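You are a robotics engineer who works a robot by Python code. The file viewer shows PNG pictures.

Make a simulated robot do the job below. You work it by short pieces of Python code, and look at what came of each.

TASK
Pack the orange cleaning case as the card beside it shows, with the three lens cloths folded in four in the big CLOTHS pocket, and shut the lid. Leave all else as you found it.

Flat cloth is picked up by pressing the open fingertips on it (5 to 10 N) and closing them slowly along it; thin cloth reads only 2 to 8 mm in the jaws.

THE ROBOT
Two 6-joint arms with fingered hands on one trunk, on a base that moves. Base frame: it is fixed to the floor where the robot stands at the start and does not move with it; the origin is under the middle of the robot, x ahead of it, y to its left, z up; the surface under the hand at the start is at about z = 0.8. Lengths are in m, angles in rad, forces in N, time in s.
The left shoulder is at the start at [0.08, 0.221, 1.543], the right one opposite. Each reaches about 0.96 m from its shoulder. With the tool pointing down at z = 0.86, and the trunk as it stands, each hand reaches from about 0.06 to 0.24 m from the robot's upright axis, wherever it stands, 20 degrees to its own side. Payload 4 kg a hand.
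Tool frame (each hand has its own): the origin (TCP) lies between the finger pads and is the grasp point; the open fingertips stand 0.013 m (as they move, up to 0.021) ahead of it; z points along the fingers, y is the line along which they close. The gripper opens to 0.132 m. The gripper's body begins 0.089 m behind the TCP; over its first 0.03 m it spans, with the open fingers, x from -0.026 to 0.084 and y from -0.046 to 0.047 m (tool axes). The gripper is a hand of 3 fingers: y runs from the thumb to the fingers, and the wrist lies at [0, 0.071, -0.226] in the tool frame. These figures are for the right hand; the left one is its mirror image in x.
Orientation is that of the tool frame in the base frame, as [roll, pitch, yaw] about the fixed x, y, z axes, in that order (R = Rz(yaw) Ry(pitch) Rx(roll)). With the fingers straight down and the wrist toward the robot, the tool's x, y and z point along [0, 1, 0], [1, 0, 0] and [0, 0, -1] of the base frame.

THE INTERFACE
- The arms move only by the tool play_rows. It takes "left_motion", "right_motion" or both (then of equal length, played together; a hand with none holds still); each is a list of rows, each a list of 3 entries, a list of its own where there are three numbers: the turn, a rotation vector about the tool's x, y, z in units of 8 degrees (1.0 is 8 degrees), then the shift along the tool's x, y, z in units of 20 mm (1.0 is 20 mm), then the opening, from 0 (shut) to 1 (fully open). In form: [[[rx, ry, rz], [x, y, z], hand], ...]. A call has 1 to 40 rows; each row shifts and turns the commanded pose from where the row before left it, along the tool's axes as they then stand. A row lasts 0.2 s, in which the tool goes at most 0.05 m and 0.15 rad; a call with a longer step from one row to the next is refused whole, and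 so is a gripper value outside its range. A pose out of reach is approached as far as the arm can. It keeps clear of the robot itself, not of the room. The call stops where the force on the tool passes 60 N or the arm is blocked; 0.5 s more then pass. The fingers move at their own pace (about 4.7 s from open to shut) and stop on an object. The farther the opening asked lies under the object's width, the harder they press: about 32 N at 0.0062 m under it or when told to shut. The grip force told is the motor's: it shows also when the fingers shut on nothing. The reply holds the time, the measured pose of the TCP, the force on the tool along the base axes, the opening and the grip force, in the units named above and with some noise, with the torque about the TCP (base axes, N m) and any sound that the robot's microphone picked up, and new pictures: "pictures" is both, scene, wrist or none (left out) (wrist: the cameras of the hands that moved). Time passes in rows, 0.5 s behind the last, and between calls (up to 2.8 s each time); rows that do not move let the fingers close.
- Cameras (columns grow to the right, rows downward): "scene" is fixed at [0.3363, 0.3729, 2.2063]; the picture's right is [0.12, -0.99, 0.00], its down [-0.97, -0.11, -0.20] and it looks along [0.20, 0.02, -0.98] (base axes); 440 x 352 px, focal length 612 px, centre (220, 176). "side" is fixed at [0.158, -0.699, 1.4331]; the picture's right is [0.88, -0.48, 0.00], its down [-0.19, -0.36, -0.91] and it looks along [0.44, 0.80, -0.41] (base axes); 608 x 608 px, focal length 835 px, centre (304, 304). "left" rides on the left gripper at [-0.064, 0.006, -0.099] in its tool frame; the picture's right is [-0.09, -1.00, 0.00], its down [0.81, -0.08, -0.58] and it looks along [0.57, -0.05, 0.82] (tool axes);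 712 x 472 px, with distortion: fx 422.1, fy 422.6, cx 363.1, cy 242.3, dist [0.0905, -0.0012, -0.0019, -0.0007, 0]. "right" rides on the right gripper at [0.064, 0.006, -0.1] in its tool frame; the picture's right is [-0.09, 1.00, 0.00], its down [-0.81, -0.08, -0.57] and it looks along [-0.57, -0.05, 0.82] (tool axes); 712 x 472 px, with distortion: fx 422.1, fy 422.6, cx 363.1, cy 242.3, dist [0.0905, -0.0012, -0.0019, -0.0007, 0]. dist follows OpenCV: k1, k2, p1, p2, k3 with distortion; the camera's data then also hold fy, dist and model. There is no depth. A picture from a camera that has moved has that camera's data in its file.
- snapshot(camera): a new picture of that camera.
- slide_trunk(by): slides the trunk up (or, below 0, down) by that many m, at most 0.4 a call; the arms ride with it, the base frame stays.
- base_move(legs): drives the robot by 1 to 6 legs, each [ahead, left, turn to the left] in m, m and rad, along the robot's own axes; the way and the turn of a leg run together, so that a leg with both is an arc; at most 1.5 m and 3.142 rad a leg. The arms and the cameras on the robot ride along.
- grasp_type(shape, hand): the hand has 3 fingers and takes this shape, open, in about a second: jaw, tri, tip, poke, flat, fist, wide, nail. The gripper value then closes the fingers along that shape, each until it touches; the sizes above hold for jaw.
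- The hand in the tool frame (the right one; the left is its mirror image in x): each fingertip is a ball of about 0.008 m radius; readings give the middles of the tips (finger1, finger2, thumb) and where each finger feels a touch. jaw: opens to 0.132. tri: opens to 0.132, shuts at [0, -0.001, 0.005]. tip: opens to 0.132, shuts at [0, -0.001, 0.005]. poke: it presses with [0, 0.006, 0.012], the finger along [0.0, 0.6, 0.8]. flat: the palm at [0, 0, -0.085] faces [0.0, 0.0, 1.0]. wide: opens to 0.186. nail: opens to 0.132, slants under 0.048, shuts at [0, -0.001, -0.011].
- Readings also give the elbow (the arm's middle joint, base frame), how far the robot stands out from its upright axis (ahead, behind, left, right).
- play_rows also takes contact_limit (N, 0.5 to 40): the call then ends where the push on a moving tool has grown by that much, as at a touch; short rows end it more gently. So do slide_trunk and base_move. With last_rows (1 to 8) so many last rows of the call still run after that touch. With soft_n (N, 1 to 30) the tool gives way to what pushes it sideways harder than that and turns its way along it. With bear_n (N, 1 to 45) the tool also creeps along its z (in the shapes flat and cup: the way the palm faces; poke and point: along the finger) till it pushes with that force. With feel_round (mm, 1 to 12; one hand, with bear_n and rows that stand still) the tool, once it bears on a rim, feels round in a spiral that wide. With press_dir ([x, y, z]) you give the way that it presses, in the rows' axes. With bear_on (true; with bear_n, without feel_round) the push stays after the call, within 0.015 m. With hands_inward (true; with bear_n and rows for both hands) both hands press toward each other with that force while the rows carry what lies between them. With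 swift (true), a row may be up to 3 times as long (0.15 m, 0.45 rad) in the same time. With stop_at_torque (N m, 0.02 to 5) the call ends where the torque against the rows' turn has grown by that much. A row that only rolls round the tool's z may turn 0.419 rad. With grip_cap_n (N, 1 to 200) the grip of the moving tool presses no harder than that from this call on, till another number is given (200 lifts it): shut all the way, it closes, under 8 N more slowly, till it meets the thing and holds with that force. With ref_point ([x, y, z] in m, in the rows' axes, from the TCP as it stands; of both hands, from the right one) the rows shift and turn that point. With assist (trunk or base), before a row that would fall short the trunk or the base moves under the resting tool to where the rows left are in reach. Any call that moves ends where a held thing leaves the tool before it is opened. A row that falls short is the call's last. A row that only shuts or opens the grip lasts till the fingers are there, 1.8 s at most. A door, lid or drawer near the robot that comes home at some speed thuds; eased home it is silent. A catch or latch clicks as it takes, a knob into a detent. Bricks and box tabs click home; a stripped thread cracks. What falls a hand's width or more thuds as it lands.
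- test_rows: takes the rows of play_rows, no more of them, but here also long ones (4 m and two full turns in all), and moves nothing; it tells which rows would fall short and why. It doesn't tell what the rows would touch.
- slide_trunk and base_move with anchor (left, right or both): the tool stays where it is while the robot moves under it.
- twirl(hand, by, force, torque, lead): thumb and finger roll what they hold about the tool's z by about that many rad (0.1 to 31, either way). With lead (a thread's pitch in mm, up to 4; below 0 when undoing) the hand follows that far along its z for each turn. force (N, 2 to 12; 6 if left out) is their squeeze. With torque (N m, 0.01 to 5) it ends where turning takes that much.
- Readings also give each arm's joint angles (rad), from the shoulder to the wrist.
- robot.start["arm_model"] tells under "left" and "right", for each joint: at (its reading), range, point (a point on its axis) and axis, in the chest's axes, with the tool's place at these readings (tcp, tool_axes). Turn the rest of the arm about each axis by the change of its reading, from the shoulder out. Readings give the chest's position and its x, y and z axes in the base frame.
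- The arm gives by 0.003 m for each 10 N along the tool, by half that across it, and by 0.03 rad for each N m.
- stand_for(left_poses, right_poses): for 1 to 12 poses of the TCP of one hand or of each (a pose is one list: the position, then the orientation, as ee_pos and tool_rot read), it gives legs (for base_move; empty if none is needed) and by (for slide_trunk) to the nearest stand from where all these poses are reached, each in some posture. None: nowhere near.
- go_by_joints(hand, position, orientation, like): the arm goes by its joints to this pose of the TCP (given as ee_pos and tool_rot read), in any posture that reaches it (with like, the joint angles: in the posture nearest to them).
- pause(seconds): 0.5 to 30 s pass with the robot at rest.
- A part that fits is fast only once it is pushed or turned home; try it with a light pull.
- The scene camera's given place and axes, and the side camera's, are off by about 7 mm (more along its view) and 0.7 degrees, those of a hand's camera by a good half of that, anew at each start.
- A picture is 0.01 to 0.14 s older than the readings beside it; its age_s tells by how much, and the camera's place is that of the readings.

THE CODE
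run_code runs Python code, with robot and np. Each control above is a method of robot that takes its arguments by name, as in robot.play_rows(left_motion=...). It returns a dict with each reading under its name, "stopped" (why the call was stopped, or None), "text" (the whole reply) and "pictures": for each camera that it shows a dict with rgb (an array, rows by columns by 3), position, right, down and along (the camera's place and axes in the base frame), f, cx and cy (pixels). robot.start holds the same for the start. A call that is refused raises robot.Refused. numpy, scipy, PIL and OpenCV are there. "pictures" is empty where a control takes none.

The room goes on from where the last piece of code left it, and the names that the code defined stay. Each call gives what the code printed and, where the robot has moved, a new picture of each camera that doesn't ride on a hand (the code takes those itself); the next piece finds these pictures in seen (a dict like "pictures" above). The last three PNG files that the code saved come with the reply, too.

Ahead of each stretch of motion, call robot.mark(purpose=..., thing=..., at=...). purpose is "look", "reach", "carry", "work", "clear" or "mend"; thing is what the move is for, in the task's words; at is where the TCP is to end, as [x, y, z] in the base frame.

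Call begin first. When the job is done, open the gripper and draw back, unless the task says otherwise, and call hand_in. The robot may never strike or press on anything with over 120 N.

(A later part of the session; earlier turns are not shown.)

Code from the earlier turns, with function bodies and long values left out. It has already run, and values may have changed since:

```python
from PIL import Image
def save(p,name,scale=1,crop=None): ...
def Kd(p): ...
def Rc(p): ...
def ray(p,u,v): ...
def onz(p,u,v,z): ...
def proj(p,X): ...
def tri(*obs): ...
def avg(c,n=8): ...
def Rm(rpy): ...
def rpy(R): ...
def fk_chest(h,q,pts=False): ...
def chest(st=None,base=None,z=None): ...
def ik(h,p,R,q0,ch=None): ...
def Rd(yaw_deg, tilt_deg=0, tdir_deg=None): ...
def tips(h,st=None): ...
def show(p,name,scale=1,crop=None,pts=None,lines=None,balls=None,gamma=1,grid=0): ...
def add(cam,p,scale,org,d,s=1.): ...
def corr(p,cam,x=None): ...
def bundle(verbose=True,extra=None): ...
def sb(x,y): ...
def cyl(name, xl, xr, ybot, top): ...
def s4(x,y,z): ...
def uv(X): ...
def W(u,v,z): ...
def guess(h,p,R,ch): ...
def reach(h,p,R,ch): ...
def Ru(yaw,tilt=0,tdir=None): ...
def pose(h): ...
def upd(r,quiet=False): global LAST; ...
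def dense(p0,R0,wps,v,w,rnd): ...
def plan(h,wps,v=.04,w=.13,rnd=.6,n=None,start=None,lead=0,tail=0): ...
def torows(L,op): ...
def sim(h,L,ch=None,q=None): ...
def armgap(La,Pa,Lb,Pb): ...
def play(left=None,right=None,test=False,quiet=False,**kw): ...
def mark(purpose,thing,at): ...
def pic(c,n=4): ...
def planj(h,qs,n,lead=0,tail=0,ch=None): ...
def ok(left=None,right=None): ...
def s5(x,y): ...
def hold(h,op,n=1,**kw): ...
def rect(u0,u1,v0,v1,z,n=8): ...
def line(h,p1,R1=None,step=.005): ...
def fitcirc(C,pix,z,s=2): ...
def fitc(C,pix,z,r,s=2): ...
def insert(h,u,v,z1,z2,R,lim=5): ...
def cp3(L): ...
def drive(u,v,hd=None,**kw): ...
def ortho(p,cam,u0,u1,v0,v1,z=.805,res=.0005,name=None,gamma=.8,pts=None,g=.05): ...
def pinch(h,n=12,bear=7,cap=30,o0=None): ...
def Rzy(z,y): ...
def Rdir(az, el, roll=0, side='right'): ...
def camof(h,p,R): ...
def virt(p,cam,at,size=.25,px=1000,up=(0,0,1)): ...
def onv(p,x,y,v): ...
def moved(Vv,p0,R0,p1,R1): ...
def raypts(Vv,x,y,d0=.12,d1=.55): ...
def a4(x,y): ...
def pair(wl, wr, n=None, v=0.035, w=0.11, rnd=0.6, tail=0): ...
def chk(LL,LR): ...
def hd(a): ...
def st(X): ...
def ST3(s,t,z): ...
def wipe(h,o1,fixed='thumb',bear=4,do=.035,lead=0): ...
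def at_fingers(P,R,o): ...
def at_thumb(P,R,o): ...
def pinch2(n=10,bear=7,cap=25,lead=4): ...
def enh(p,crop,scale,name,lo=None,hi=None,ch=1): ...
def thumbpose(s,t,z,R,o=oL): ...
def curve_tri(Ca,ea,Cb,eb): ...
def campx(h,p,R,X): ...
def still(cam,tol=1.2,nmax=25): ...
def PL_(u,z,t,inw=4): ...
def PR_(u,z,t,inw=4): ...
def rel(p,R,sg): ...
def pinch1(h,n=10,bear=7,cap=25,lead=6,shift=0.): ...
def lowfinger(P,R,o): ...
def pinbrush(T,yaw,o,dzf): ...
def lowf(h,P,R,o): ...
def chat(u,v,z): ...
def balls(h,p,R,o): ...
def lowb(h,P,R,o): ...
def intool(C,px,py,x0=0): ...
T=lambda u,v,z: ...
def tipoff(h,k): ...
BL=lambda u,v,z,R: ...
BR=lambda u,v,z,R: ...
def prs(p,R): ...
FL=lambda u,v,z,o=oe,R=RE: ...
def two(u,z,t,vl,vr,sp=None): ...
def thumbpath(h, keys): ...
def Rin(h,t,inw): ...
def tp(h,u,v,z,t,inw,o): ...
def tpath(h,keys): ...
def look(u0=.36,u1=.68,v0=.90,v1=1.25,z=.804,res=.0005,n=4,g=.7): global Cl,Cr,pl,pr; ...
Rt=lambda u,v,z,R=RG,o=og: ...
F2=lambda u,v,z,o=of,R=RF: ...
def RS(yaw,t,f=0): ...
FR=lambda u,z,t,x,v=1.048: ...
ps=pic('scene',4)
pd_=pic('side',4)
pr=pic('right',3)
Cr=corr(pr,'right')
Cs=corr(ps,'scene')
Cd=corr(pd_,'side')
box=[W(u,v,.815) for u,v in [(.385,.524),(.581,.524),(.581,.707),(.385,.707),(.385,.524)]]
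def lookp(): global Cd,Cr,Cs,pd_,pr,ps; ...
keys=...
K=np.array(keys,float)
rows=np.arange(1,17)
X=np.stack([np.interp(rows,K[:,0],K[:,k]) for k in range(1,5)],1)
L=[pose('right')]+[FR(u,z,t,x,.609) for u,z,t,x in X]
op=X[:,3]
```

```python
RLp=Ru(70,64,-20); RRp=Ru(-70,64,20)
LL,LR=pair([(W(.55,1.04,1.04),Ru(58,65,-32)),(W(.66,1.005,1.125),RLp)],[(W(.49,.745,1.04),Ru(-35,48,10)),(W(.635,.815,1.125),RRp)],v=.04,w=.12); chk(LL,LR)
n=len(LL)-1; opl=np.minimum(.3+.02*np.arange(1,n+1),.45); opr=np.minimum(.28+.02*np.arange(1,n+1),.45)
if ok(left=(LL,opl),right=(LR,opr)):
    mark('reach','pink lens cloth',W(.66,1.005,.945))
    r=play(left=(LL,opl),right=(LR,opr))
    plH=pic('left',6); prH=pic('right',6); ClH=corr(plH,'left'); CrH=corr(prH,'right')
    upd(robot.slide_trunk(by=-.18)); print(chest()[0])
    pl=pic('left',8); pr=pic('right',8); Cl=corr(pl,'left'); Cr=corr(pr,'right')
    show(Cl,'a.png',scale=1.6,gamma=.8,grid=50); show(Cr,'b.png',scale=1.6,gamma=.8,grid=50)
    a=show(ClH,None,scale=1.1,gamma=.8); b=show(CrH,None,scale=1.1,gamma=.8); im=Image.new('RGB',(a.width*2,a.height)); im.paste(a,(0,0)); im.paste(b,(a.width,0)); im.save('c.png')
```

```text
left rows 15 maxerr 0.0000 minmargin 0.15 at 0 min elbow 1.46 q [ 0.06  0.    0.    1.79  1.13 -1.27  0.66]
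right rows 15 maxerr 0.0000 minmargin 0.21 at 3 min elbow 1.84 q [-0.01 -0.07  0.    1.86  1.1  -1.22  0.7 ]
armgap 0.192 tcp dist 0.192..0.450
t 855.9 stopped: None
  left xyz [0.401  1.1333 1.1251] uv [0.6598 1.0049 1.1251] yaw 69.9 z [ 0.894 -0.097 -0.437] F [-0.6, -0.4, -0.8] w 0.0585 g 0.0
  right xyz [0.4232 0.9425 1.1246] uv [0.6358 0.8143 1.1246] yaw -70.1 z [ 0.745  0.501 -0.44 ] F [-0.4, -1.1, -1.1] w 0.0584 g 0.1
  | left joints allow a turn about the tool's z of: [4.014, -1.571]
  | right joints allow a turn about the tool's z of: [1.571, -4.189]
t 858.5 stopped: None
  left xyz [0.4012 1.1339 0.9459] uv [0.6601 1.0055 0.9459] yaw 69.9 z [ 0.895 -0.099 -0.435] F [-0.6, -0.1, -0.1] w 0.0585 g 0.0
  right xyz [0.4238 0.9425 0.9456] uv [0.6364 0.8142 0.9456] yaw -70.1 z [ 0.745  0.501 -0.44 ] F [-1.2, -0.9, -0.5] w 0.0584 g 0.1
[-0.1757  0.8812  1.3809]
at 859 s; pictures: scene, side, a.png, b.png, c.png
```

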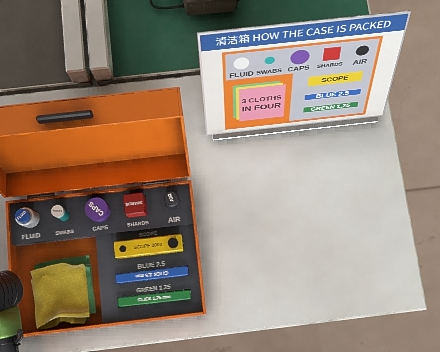

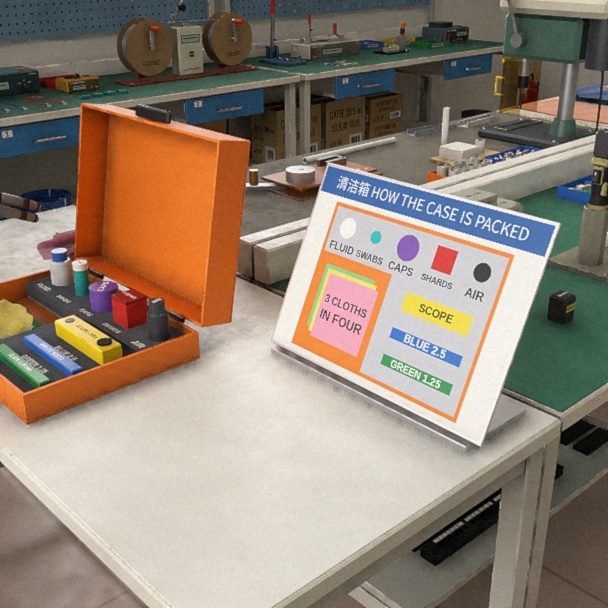

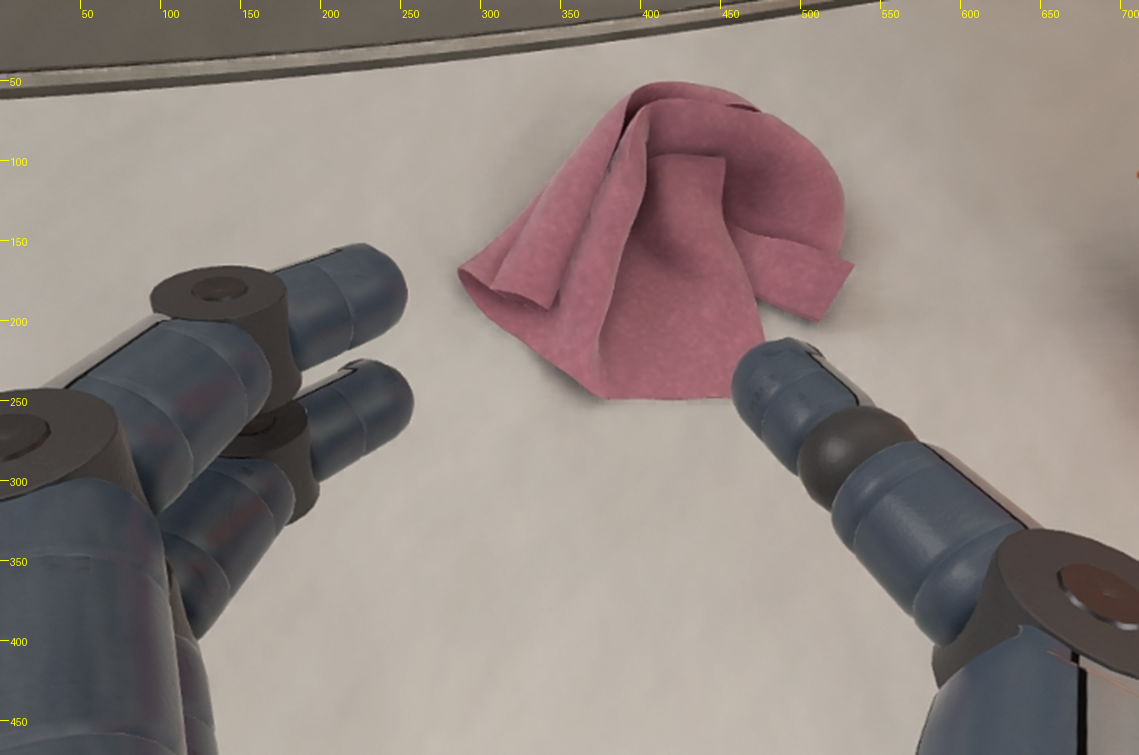

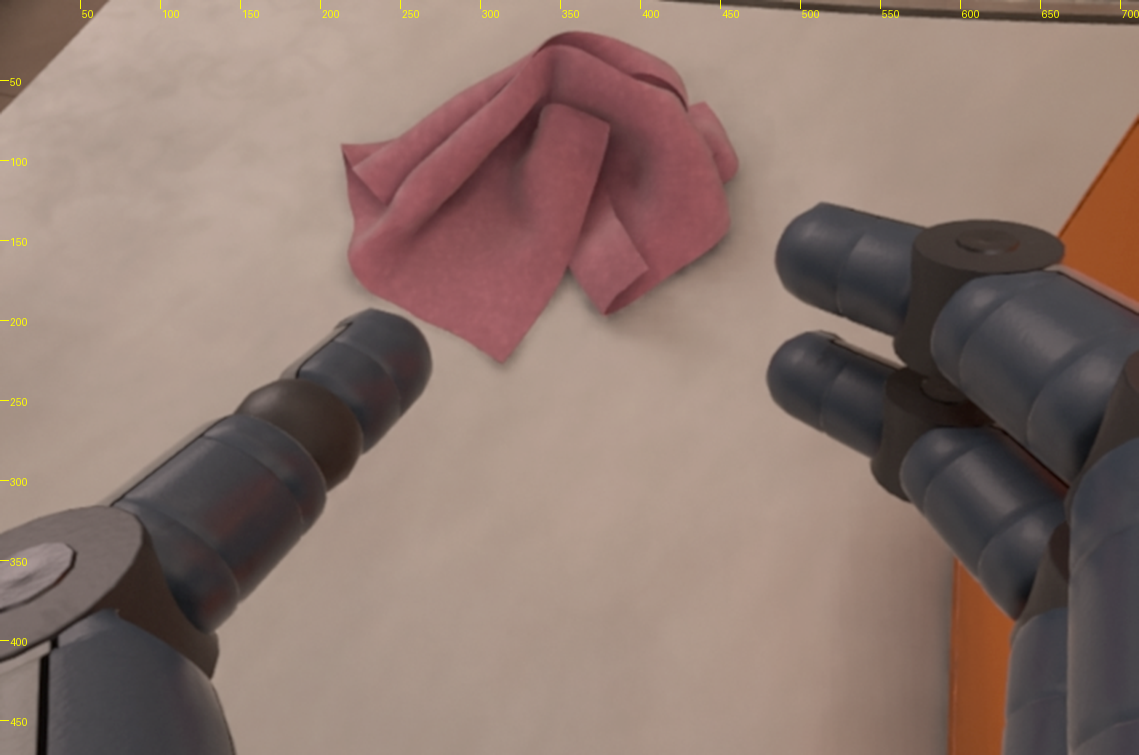

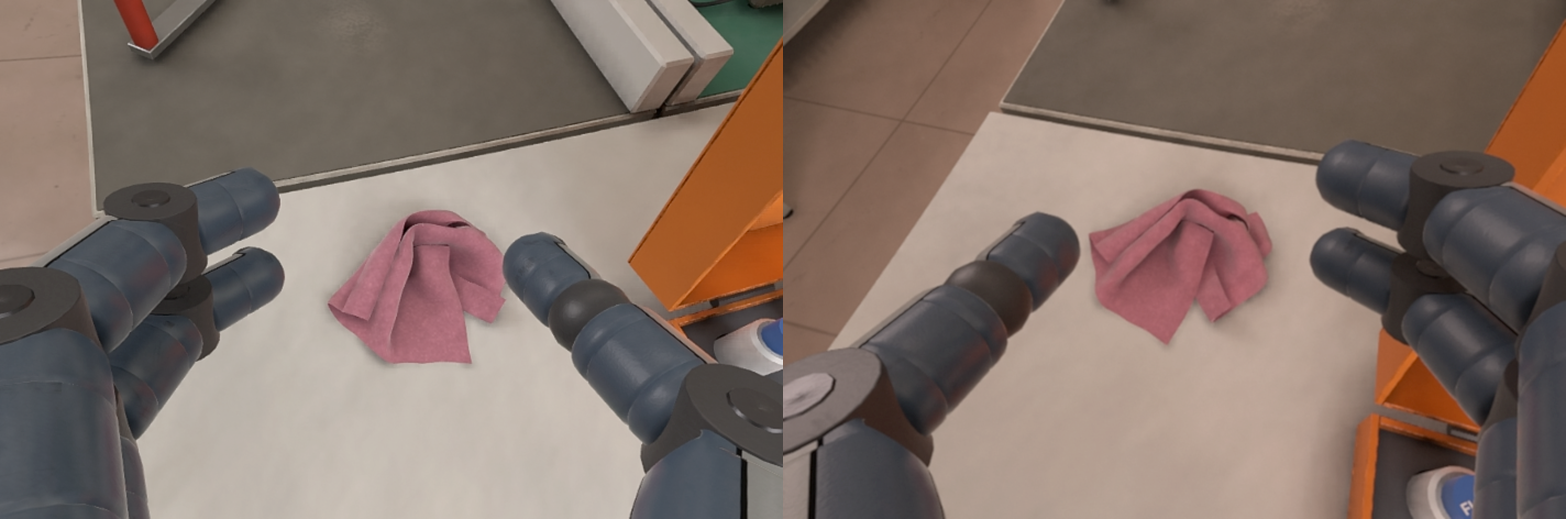

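```python
def enh(p,crop,scale,name):
    a=p['rgb'].astype(float); x0,y0,x1,y1=crop; g=a[...,0]*.5+a[...,1]*.25+a[...,2]*.25
    sub=g[y0:y1,x0:x1]; lo,hi=np.percentile(sub,0.5),np.percentile(sub,75)
    q=dict(p); q['rgb']=np.clip((a-lo*.7)/(hi-lo*.7)*190,0,255).astype(np.uint8); return show(q,name,scale=scale,crop=crop,grid=20)
enh(Cl,(275,35,550,265),4.4,'a.png'); enh(Cr,(200,10,475,240),4.4,'b.png')
ortho(plH,'left',.68,.92,.78,1.02,z=.812,res=.00025,name='c.png',gamma=.9,g=.02)
```

```text
at 859 s; pictures: a.png, b.png, c.png
```

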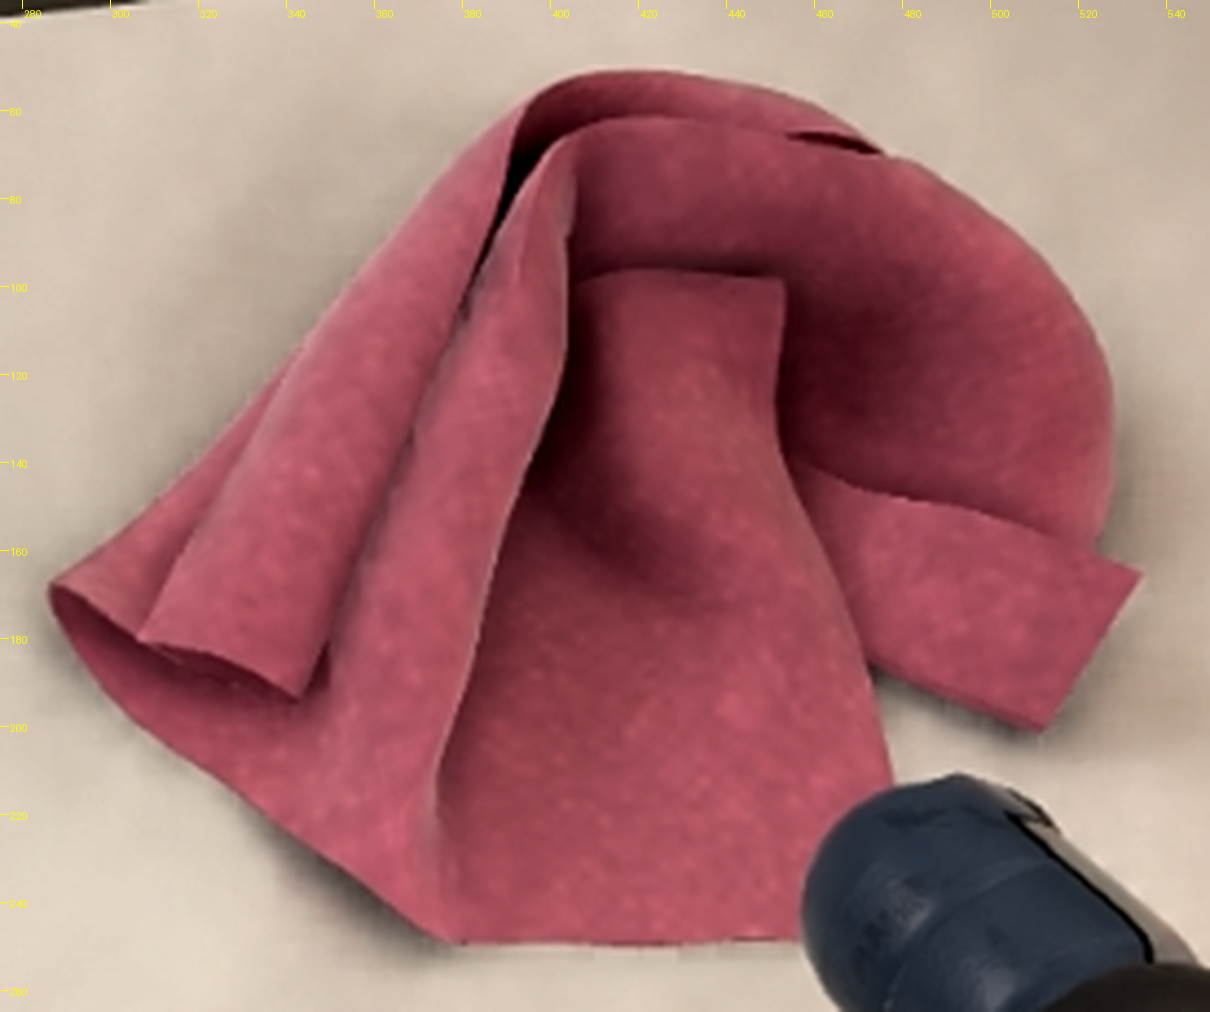

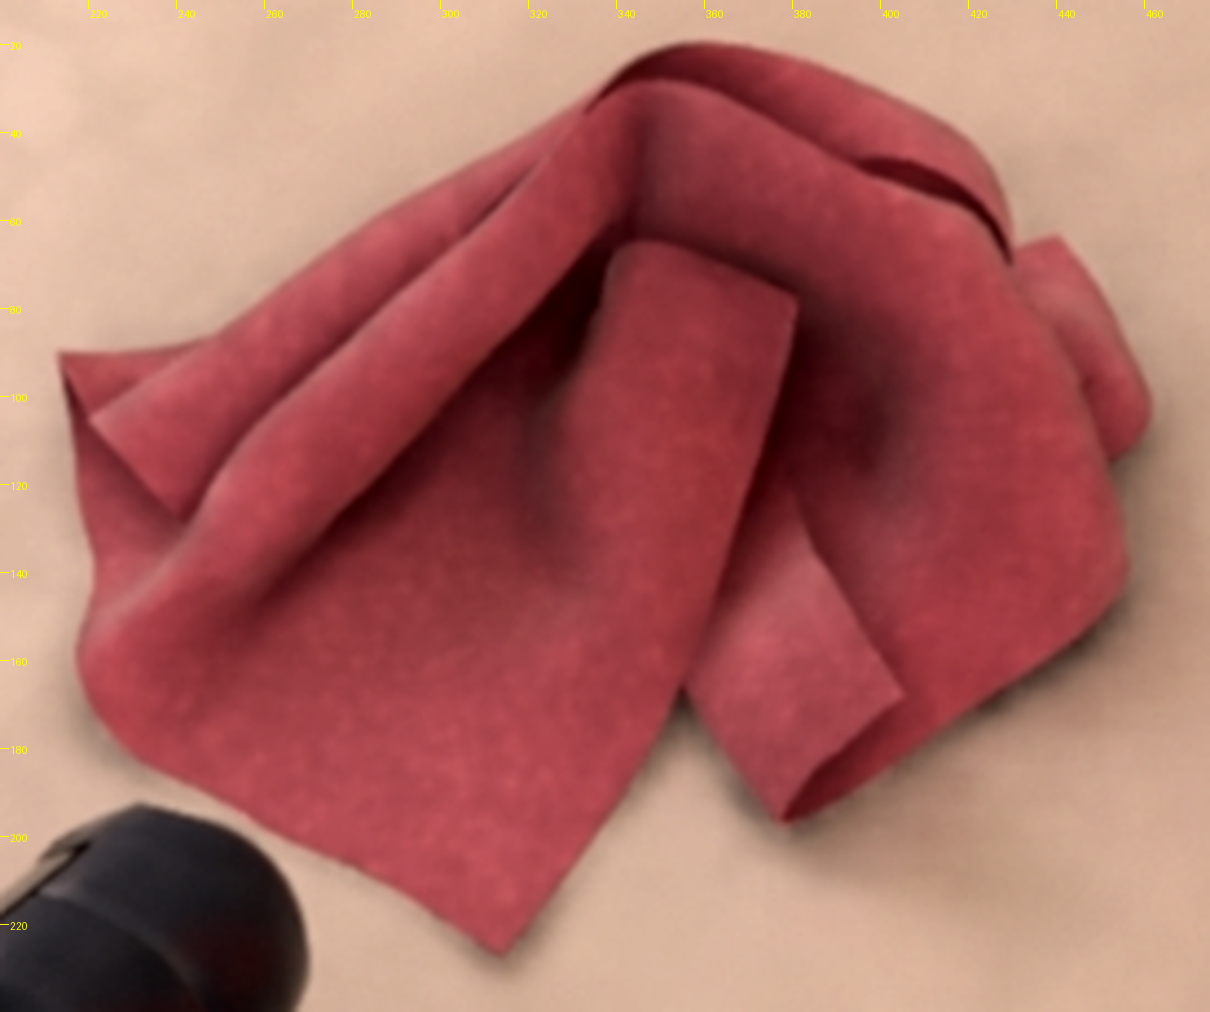

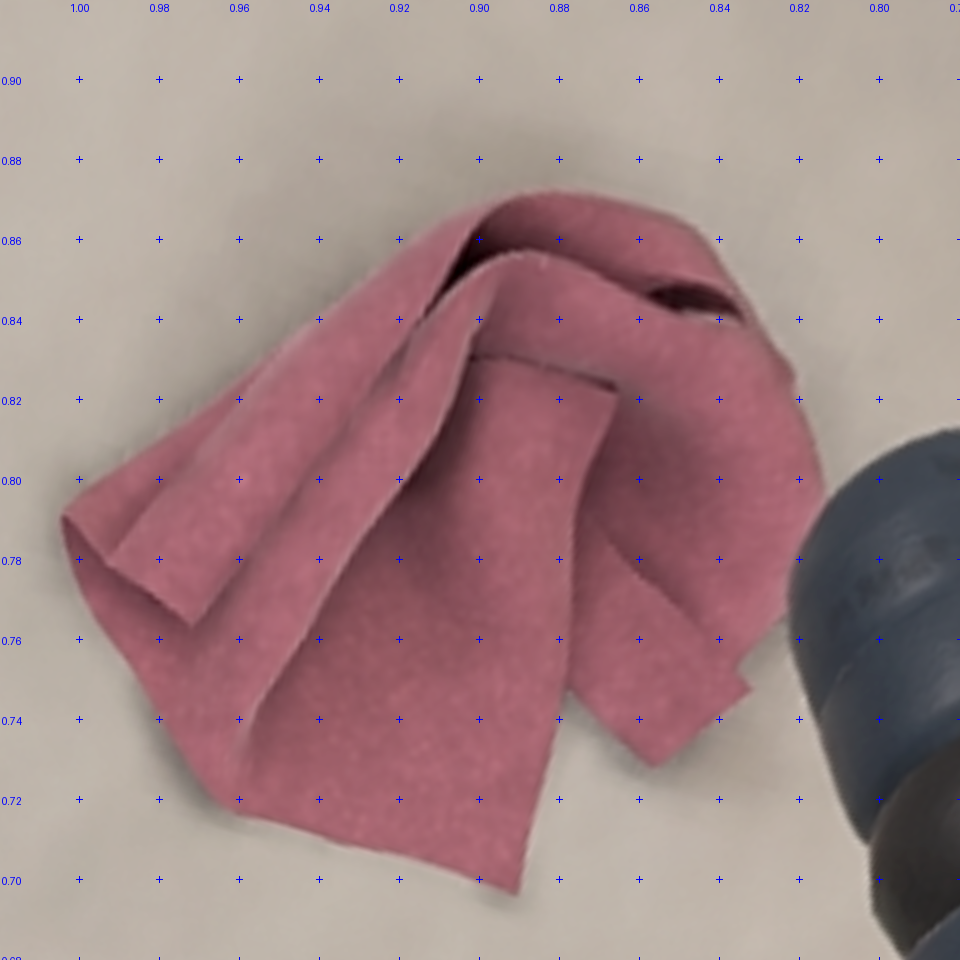

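```python
P={'pk1':None,'ridge':((378,249),(221,171)),'fold1':((286,168),(213,90)),'fold2':((343,193),(240,126)),'K4':((307,180),(220,104)),'K1':((453,99),(381,77)),'K2':((535,165),(405,167)),'K2f':((512,201),(378,197))}
Q={}
for k,ab in P.items():
    if ab: X,e=tri((Cl,*ab[0]),(Cr,*ab[1])); Q[k]=X; print(k,uv(X),e)
Q['pk1']=onz(Cr,313,227,.802); print('pk1',uv(Q['pk1']))
seq=['pk1','ridge','fold1','fold2','K4']; print([round(np.linalg.norm(Q[a]-Q[b]),3) for a,b in zip(seq,seq[1:])])
for X,e in curve_tri(Cl,[(315,163),(325,145),(338,122),(355,100),(375,77)],Cr,[(220,104),(235,94),(250,85),(285,59),(325,39)]): print('E3',uv(X),e)
for X,e in curve_tri(Cl,[(295,187),(310,202),(330,216),(355,234)],Cr,[(213,90),(217,115),(221,140),(218,158),(223,174),(235,184)]): print('E4',uv(X),e)
enh(Cl,(275,120,385,230),9,'a.png'); enh(Cr,(200,60,300,160),10,'b.png')
```

```text
ridge [0.7188 0.9622 0.8131] [0.0026, 0.0026]
fold1 [0.7933 1.0045 0.8127] [0.0, 0.0]
fold2 [0.767  0.9709 0.808 ] [0.0004, 0.0004]
K4 [0.781  0.9929 0.8119] [0.0004, 0.0004]
K1 [0.8152 0.8714 0.8283] [0.0009, 0.0009]
K2 [0.7467 0.8356 0.8223] [0.0007, 0.0007]
K2f [0.7334 0.8515 0.8019] [0.0005, 0.0005]
pk1 [0.7004 0.8874 0.802 ]
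[np.float64(0.078), np.float64(0.086), np.float64(0.043), np.float64(0.026)]
E3 [0.7921 0.9842 0.8138] [0.0001, 0.0001]
E3 [0.8045 0.9735 0.8157] [0.0, 0.0]
E3 [0.8183 0.9599 0.821 ] [0.0002, 0.0002]
E3 [0.8307 0.9435 0.8266] [0.0002, 0.0002]
E3 [0.8444 0.9239 0.8314] [0.0006, 0.0006]
E4 [0.783  1.0012 0.8035] [0.0002, 0.0002]
E4 [0.7699 0.9938 0.8006] [0.0001, 0.0001]
E4 [0.7543 0.9837 0.8021] [0.0, 0.0]
E4 [0.7332 0.9726 0.8077] [0.0001, 0.0001]
at 859 s; pictures: a.png, b.png
```

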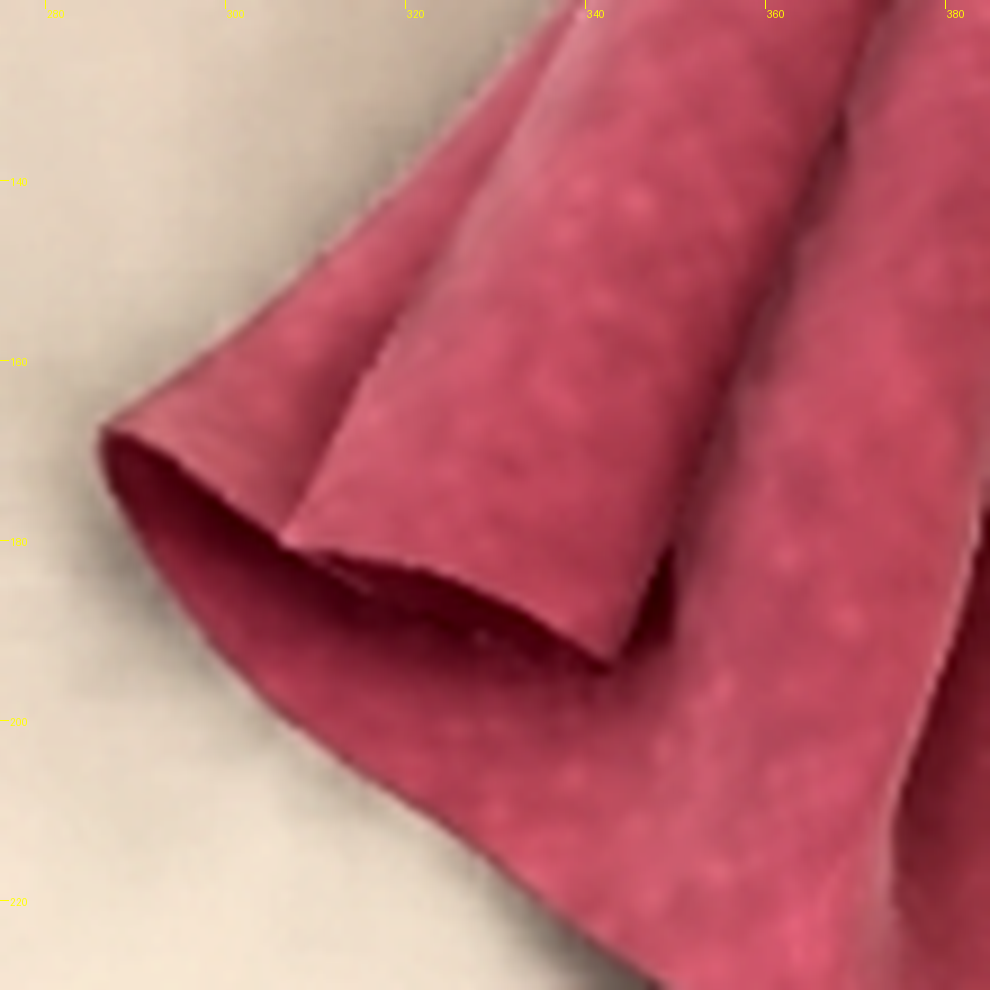

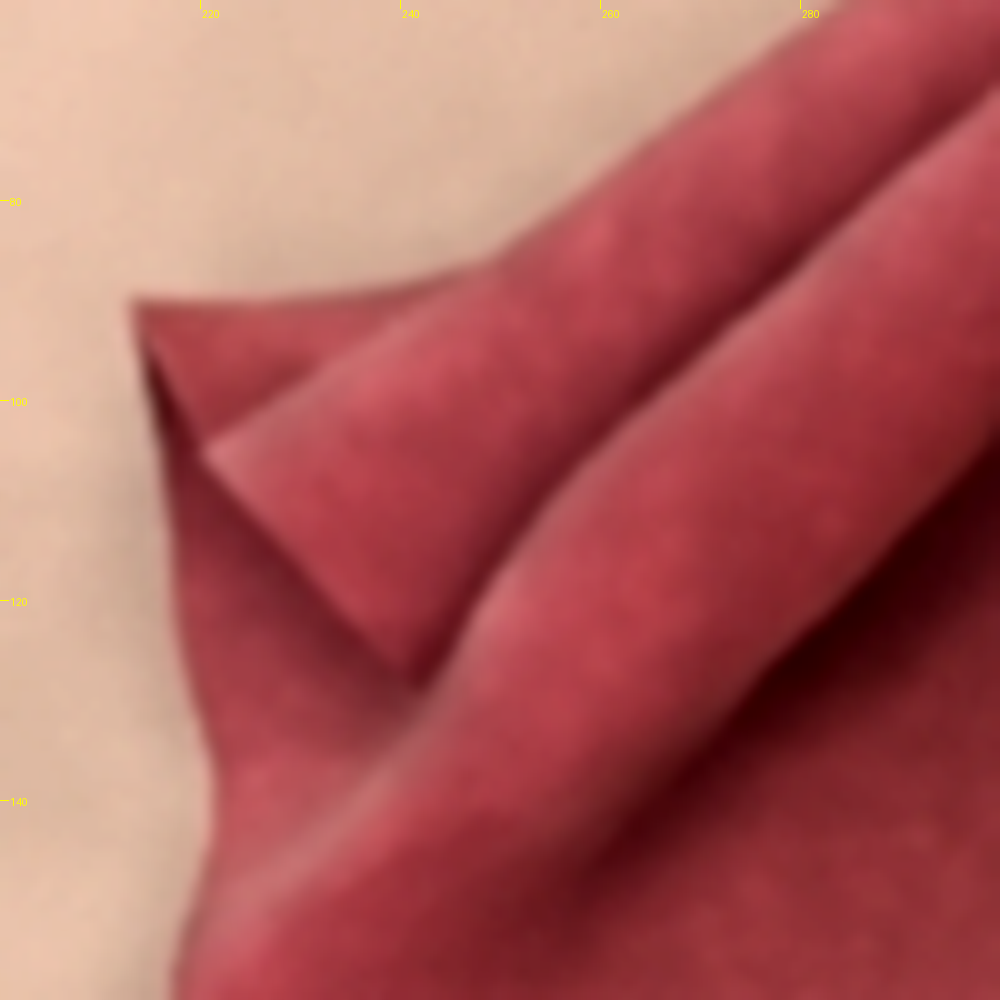

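```python
RL=Ru(55,55,-45); RR=Ru(-68,55,27); o=.06
PLb=lambda u,v,z,R=RL:(lowb('left',W(u,v,z),R,o),R); PRb=lambda u,v,z,R=RR:(lowb('right',W(u,v,z),R,o),R)
LL,LR=pair([PLb(.76,.995,.875),PLb(.7875,.974,.838)+(.02,)],[PRb(.695,.875,.87),PRb(.722,.901,.828)],v=.025,w=.1); chk(LL,LR)
n=len(LL)-1; op=np.maximum(.45-.042*np.arange(1,n+1),o); print(n,op[-1],'wrist R',uv(LR[-1][0]+RR@[0,.071,-.226]))
if ok(left=(LL,op),right=(LR,op)):
    mark('reach','pink lens cloth',LL[-1][0])
    r=play(left=(LL,op),right=(LR,op)); print([uv(t) for t in tips('left')],[uv(t) for t in tips('right')])
    still('left'); pl=pic('left',4); pr=pic('right',4); Cl=corr(pl,'left'); Cr=corr(pr,'right')
    pts=[W(.7886,.972,.816),W(.723,.902,.802),Q['K4'],Q['pk1']]
    show(Cl,'a.png',scale=1.6,gamma=.8,grid=50,pts=pts); show(Cr,'b.png',scale=1.6,gamma=.8,grid=50,pts=pts)
```

```text
left rows 10 maxerr 0.0000 minmargin 0.44 at 6 min elbow 0.50 q [ 0.05  0.72  0.    0.5   1.23 -1.46  0.2 ]
right rows 10 maxerr 0.0000 minmargin 0.70 at 0 min elbow 1.21 q [-0.18  0.28  0.    1.21  1.15 -1.07  0.62]
armgap 0.083 tcp dist 0.083..0.193
10 0.06 wrist R [0.5841 0.7635 0.9661]
t 861.1 stopped: None
  left xyz [0.5304 1.1232 0.8507] uv [0.783  0.9643 0.8507] yaw 50.8 z [ 0.699 -0.426 -0.574] F [-0.5, -0.1, -0.9] w 0.0065 g 0.0
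  right xyz [0.4815 1.0578 0.8408] uv [0.7199 0.9124 0.8408] yaw -65.7 z [ 0.623  0.534 -0.571] F [-0.3, -1.0, -0.3] w 0.0073 g 0.1
  | left joints allow a turn about the tool's z of: [3.665, -2.269]
  | right joints allow a turn about the tool's z of: [1.571, -4.363]
[array([0.7992, 0.9668, 0.8563]), array([0.7862, 0.9725, 0.8362]), array([0.7779, 0.9525, 0.8504])] [array([0.7315, 0.91  , 0.8483]), array([0.7178, 0.9058, 0.829 ]), array([0.7189, 0.9162, 0.8406])]
left still after 0 6.7
at 861 s; pictures: scene, side, a.png, b.png
```

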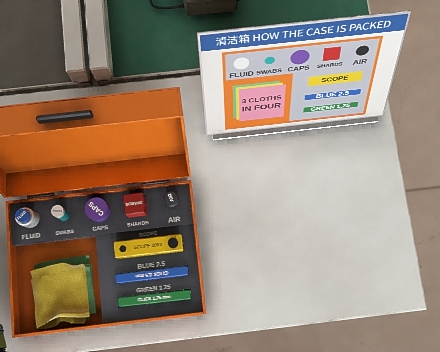

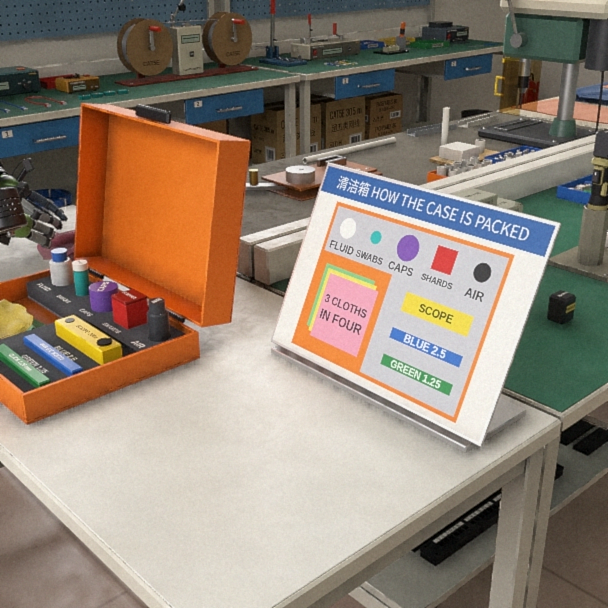

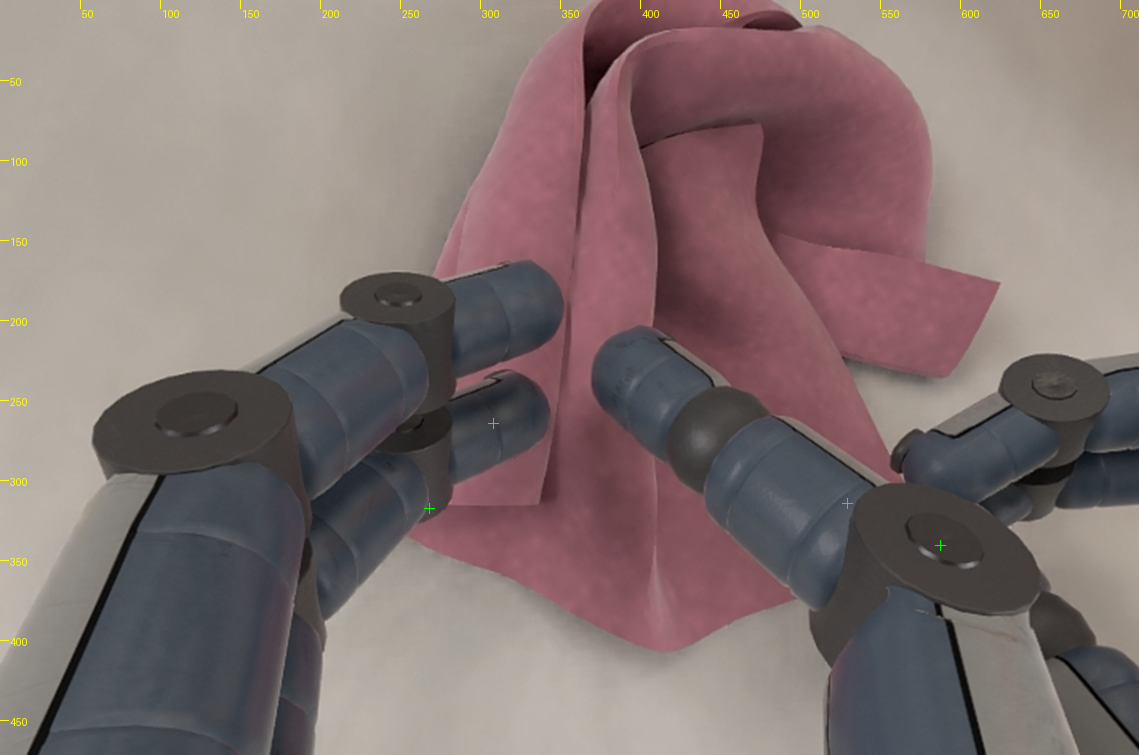

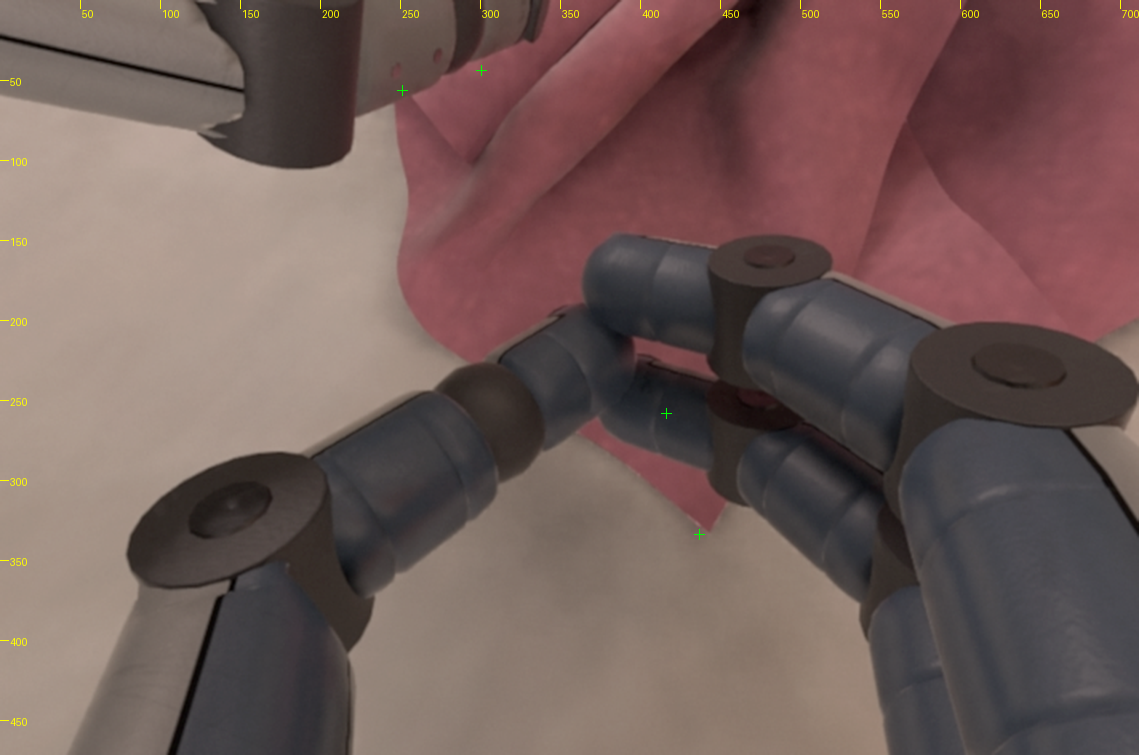

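```python
still('right')
offL=tipoff('left',1); offR=tipoff('right',1); print(offL,offR)
BL=lambda u,v,z,R:(W(u,v,z)-R@offL,R); BR=lambda u,v,z,R:(W(u,v,z)-R@offR,R)
LL,LR=pair([BL(.7886,.972,.8165,RL)+(.008,),BL(.789,.995,.8145,RL)+(.008,),BL(.786,1.022,.8115,RL)+(.008,)],
           [BR(.721,.902,.8090,RR),BR(.721,.902,.8087,RR),BR(.721,.902,.8087,RR)],rnd=.3); chk(LL,LR)
if ok(left=LL,right=LR):
    mark('work','pink lens cloth',LL[-1][0])
    r=play(left=LL,right=LR); print([uv(t) for t in tips('left')],[uv(t) for t in tips('right')])
    still('left'); pl=pic('left',4); pr=pic('right',4); Cl=corr(pl,'left'); Cr=corr(pr,'right')
    show(Cl,'a.png',scale=1.6,gamma=.8,grid=50); show(Cr,'b.png',scale=1.6,gamma=.8,grid=50)
```

```text
right still after 0 2.3
[0.0123 0.0104 0.0054] [-0.0121  0.0059  0.0027]
left rows 11 maxerr 0.0072 minmargin 0.18 at 11 min elbow 0.21 q [ 0.13  0.83  0.    0.21  1.22 -1.44  0.01]
right rows 11 maxerr 0.0000 minmargin 0.94 at 0 min elbow 1.12 q [-0.17  0.3   0.    1.12  1.19 -1.05  0.54]
armgap 0.082 tcp dist 0.082..0.121
left hand would fall short: row 5 (row 5: the arm is stretched; short by 0.008 m and 0.0 rad; the last pose is in reach with the trunk moved by -0.15 m; with assist the robot looks for a place from which the rows are in reach)
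left fingertips at the last pose, as now bent (base frame): [[0.533, 1.178, 0.832], [0.519, 1.181, 0.812], [0.516, 1.159, 0.826]]
right fingertips at the last pose, as now bent (base frame): [[0.498, 1.055, 0.828], [0.486, 1.048, 0.808], [0.484, 1.058, 0.82]]
at 861 s; pictures: scene, side
```

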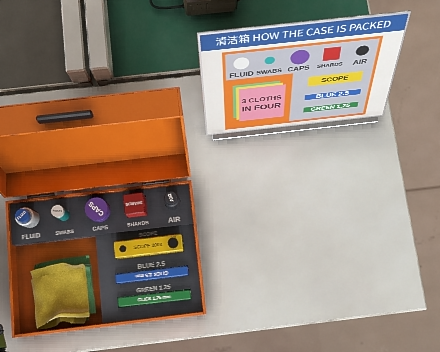

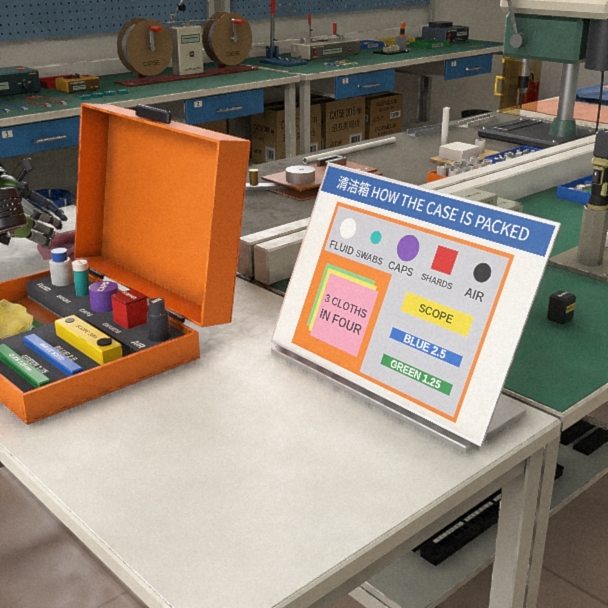

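```python
RL=Ru(63,58,-35)
pr=pic('right',2); Cr=corr(pr,'right'); show(Cr,'c.png',scale=3,crop=(250,120,520,340),gamma=.7,balls=np.array(tips('right')))
LL,LR=pair([BL(.7886,.972,.8165,RL)+(.008,),BL(.788,.995,.8145,RL)+(.008,),BL(.783,1.022,.8115,RL)+(.008,)],
           [BR(.721,.902,.8100,RR),BR(.721,.902,.8097,RR),BR(.721,.902,.8097,RR)],rnd=.3); chk(LL,LR)
if ok(left=LL,right=LR):
    mark('work','pink lens cloth',LL[-1][0])
    r=play(left=LL,right=LR); print([uv(t) for t in tips('left')],[uv(t) for t in tips('right')])
    still('left'); pl=pic('left',4); pr=pic('right',4); Cl=corr(pl,'left'); Cr=corr(pr,'right')
    show(Cl,'a.png',scale=1.6,gamma=.8,grid=50); show(Cr,'b.png',scale=1.6,gamma=.8,grid=50)
```

```text
left rows 11 maxerr 0.0000 minmargin 0.47 at 0 min elbow 0.50 q [ 0.12  0.59  0.    0.62  1.28 -1.37  0.17]
right rows 11 maxerr 0.0000 minmargin 0.94 at 0 min elbow 1.12 q [-0.17  0.3   0.    1.12  1.19 -1.05  0.54]
armgap 0.082 tcp dist 0.082..0.119
t 863.8 stopped: None
  left xyz [0.5156 1.17   0.8263] uv [0.7798 1.0132 0.8263] yaw 59.2 z [ 0.788 -0.309 -0.532] F [0.1, -0.6, -0.6] w 0.0069 g 0.1
  right xyz [0.4861 1.0548 0.8229] uv [0.7237 0.9084 0.8229] yaw -65.7 z [ 0.618  0.539 -0.572] F [0.2, -0.6, 2.9] w 0.0069 g 0.0
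  | right_touch: [-, [-0.0167, 0.0103, 0.0144], -]
  | left joints allow a turn about the tool's z of: [3.491, -2.269]
  | right joints allow a turn about the tool's z of: [1.571, -4.363]
[array([0.7959, 1.0181, 0.8328]), array([0.7833, 1.023 , 0.8121]), array([0.7765, 0.9999, 0.8258])] [array([0.739 , 0.9009, 0.8296]), array([0.7253, 0.898 , 0.8092]), array([0.7214, 0.9221, 0.8214])]
left still after 1 3.8
at 864 s; pictures: scene, side, c.png, a.png, b.png
```

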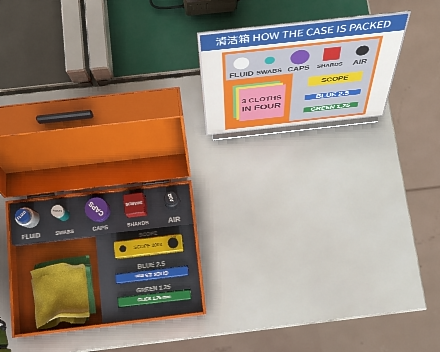

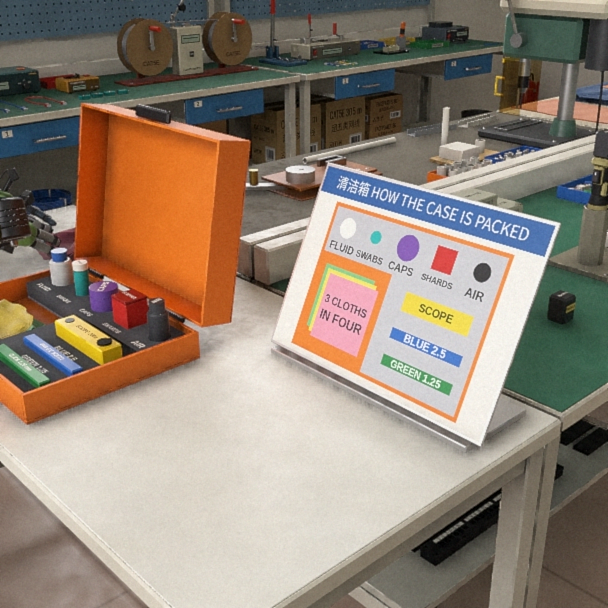

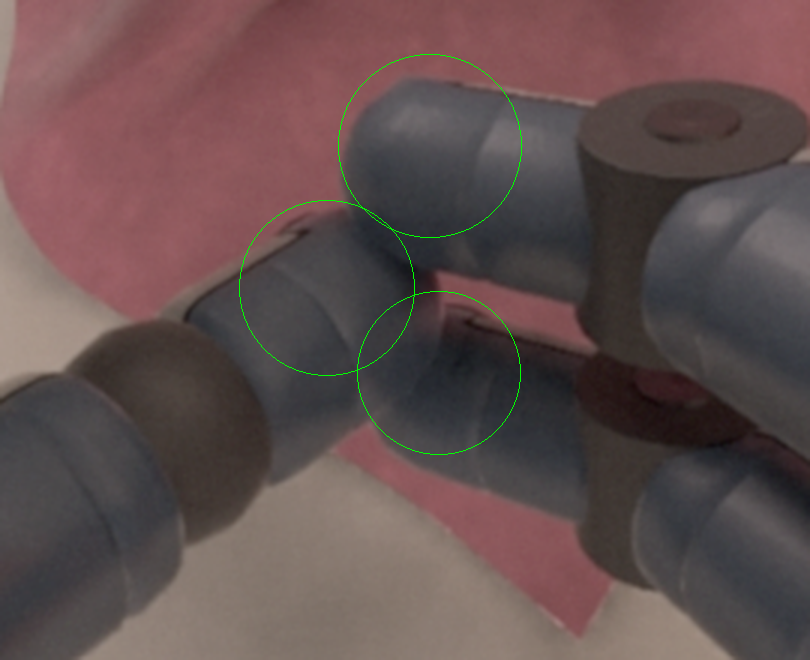

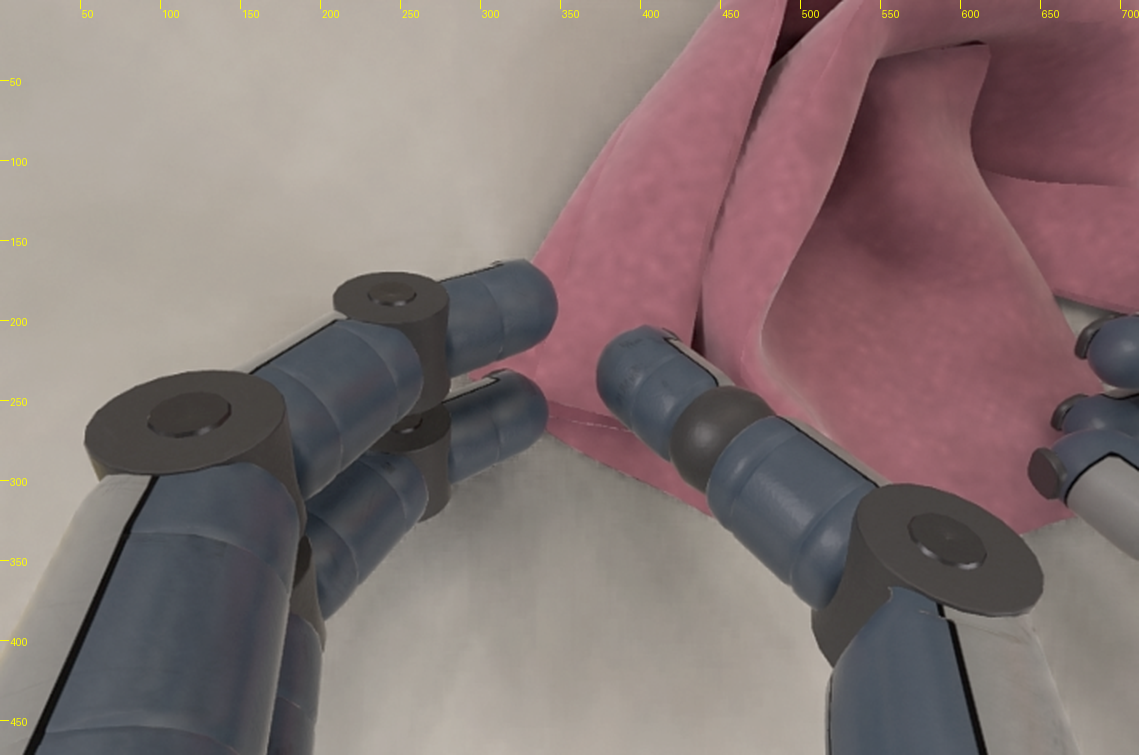

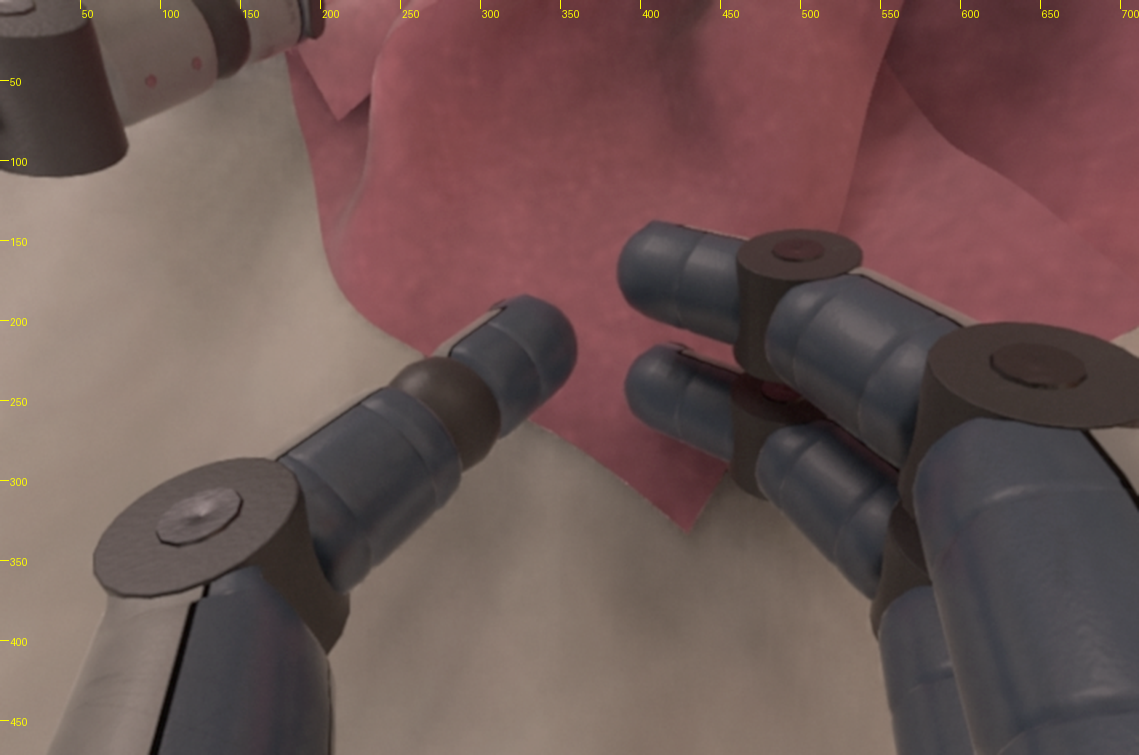

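```python
enh(Cl,(270,80,480,300),5,'a.png')
for a in [(345,249),(375,257),(330,225),(345,160),(432,215),(440,160)]: print(a,uv(onz(Cl,*a,.811)))
print('fold2',uv(onz(Cr,211,75,.808)))
```

```text
(345, 249) [0.781 1.013 0.811]
(375, 257) [0.7747 1.0053 0.811 ]
(330, 225) [0.7904 1.0138 0.811 ]
(345, 160) [0.8104 0.998  0.811 ]
(432, 215) [0.7801 0.9794 0.811 ]
(440, 160) [0.7979 0.9649 0.811 ]
fold2 [0.7635 0.9899 0.808 ]
at 864 s; pictures: a.png
```

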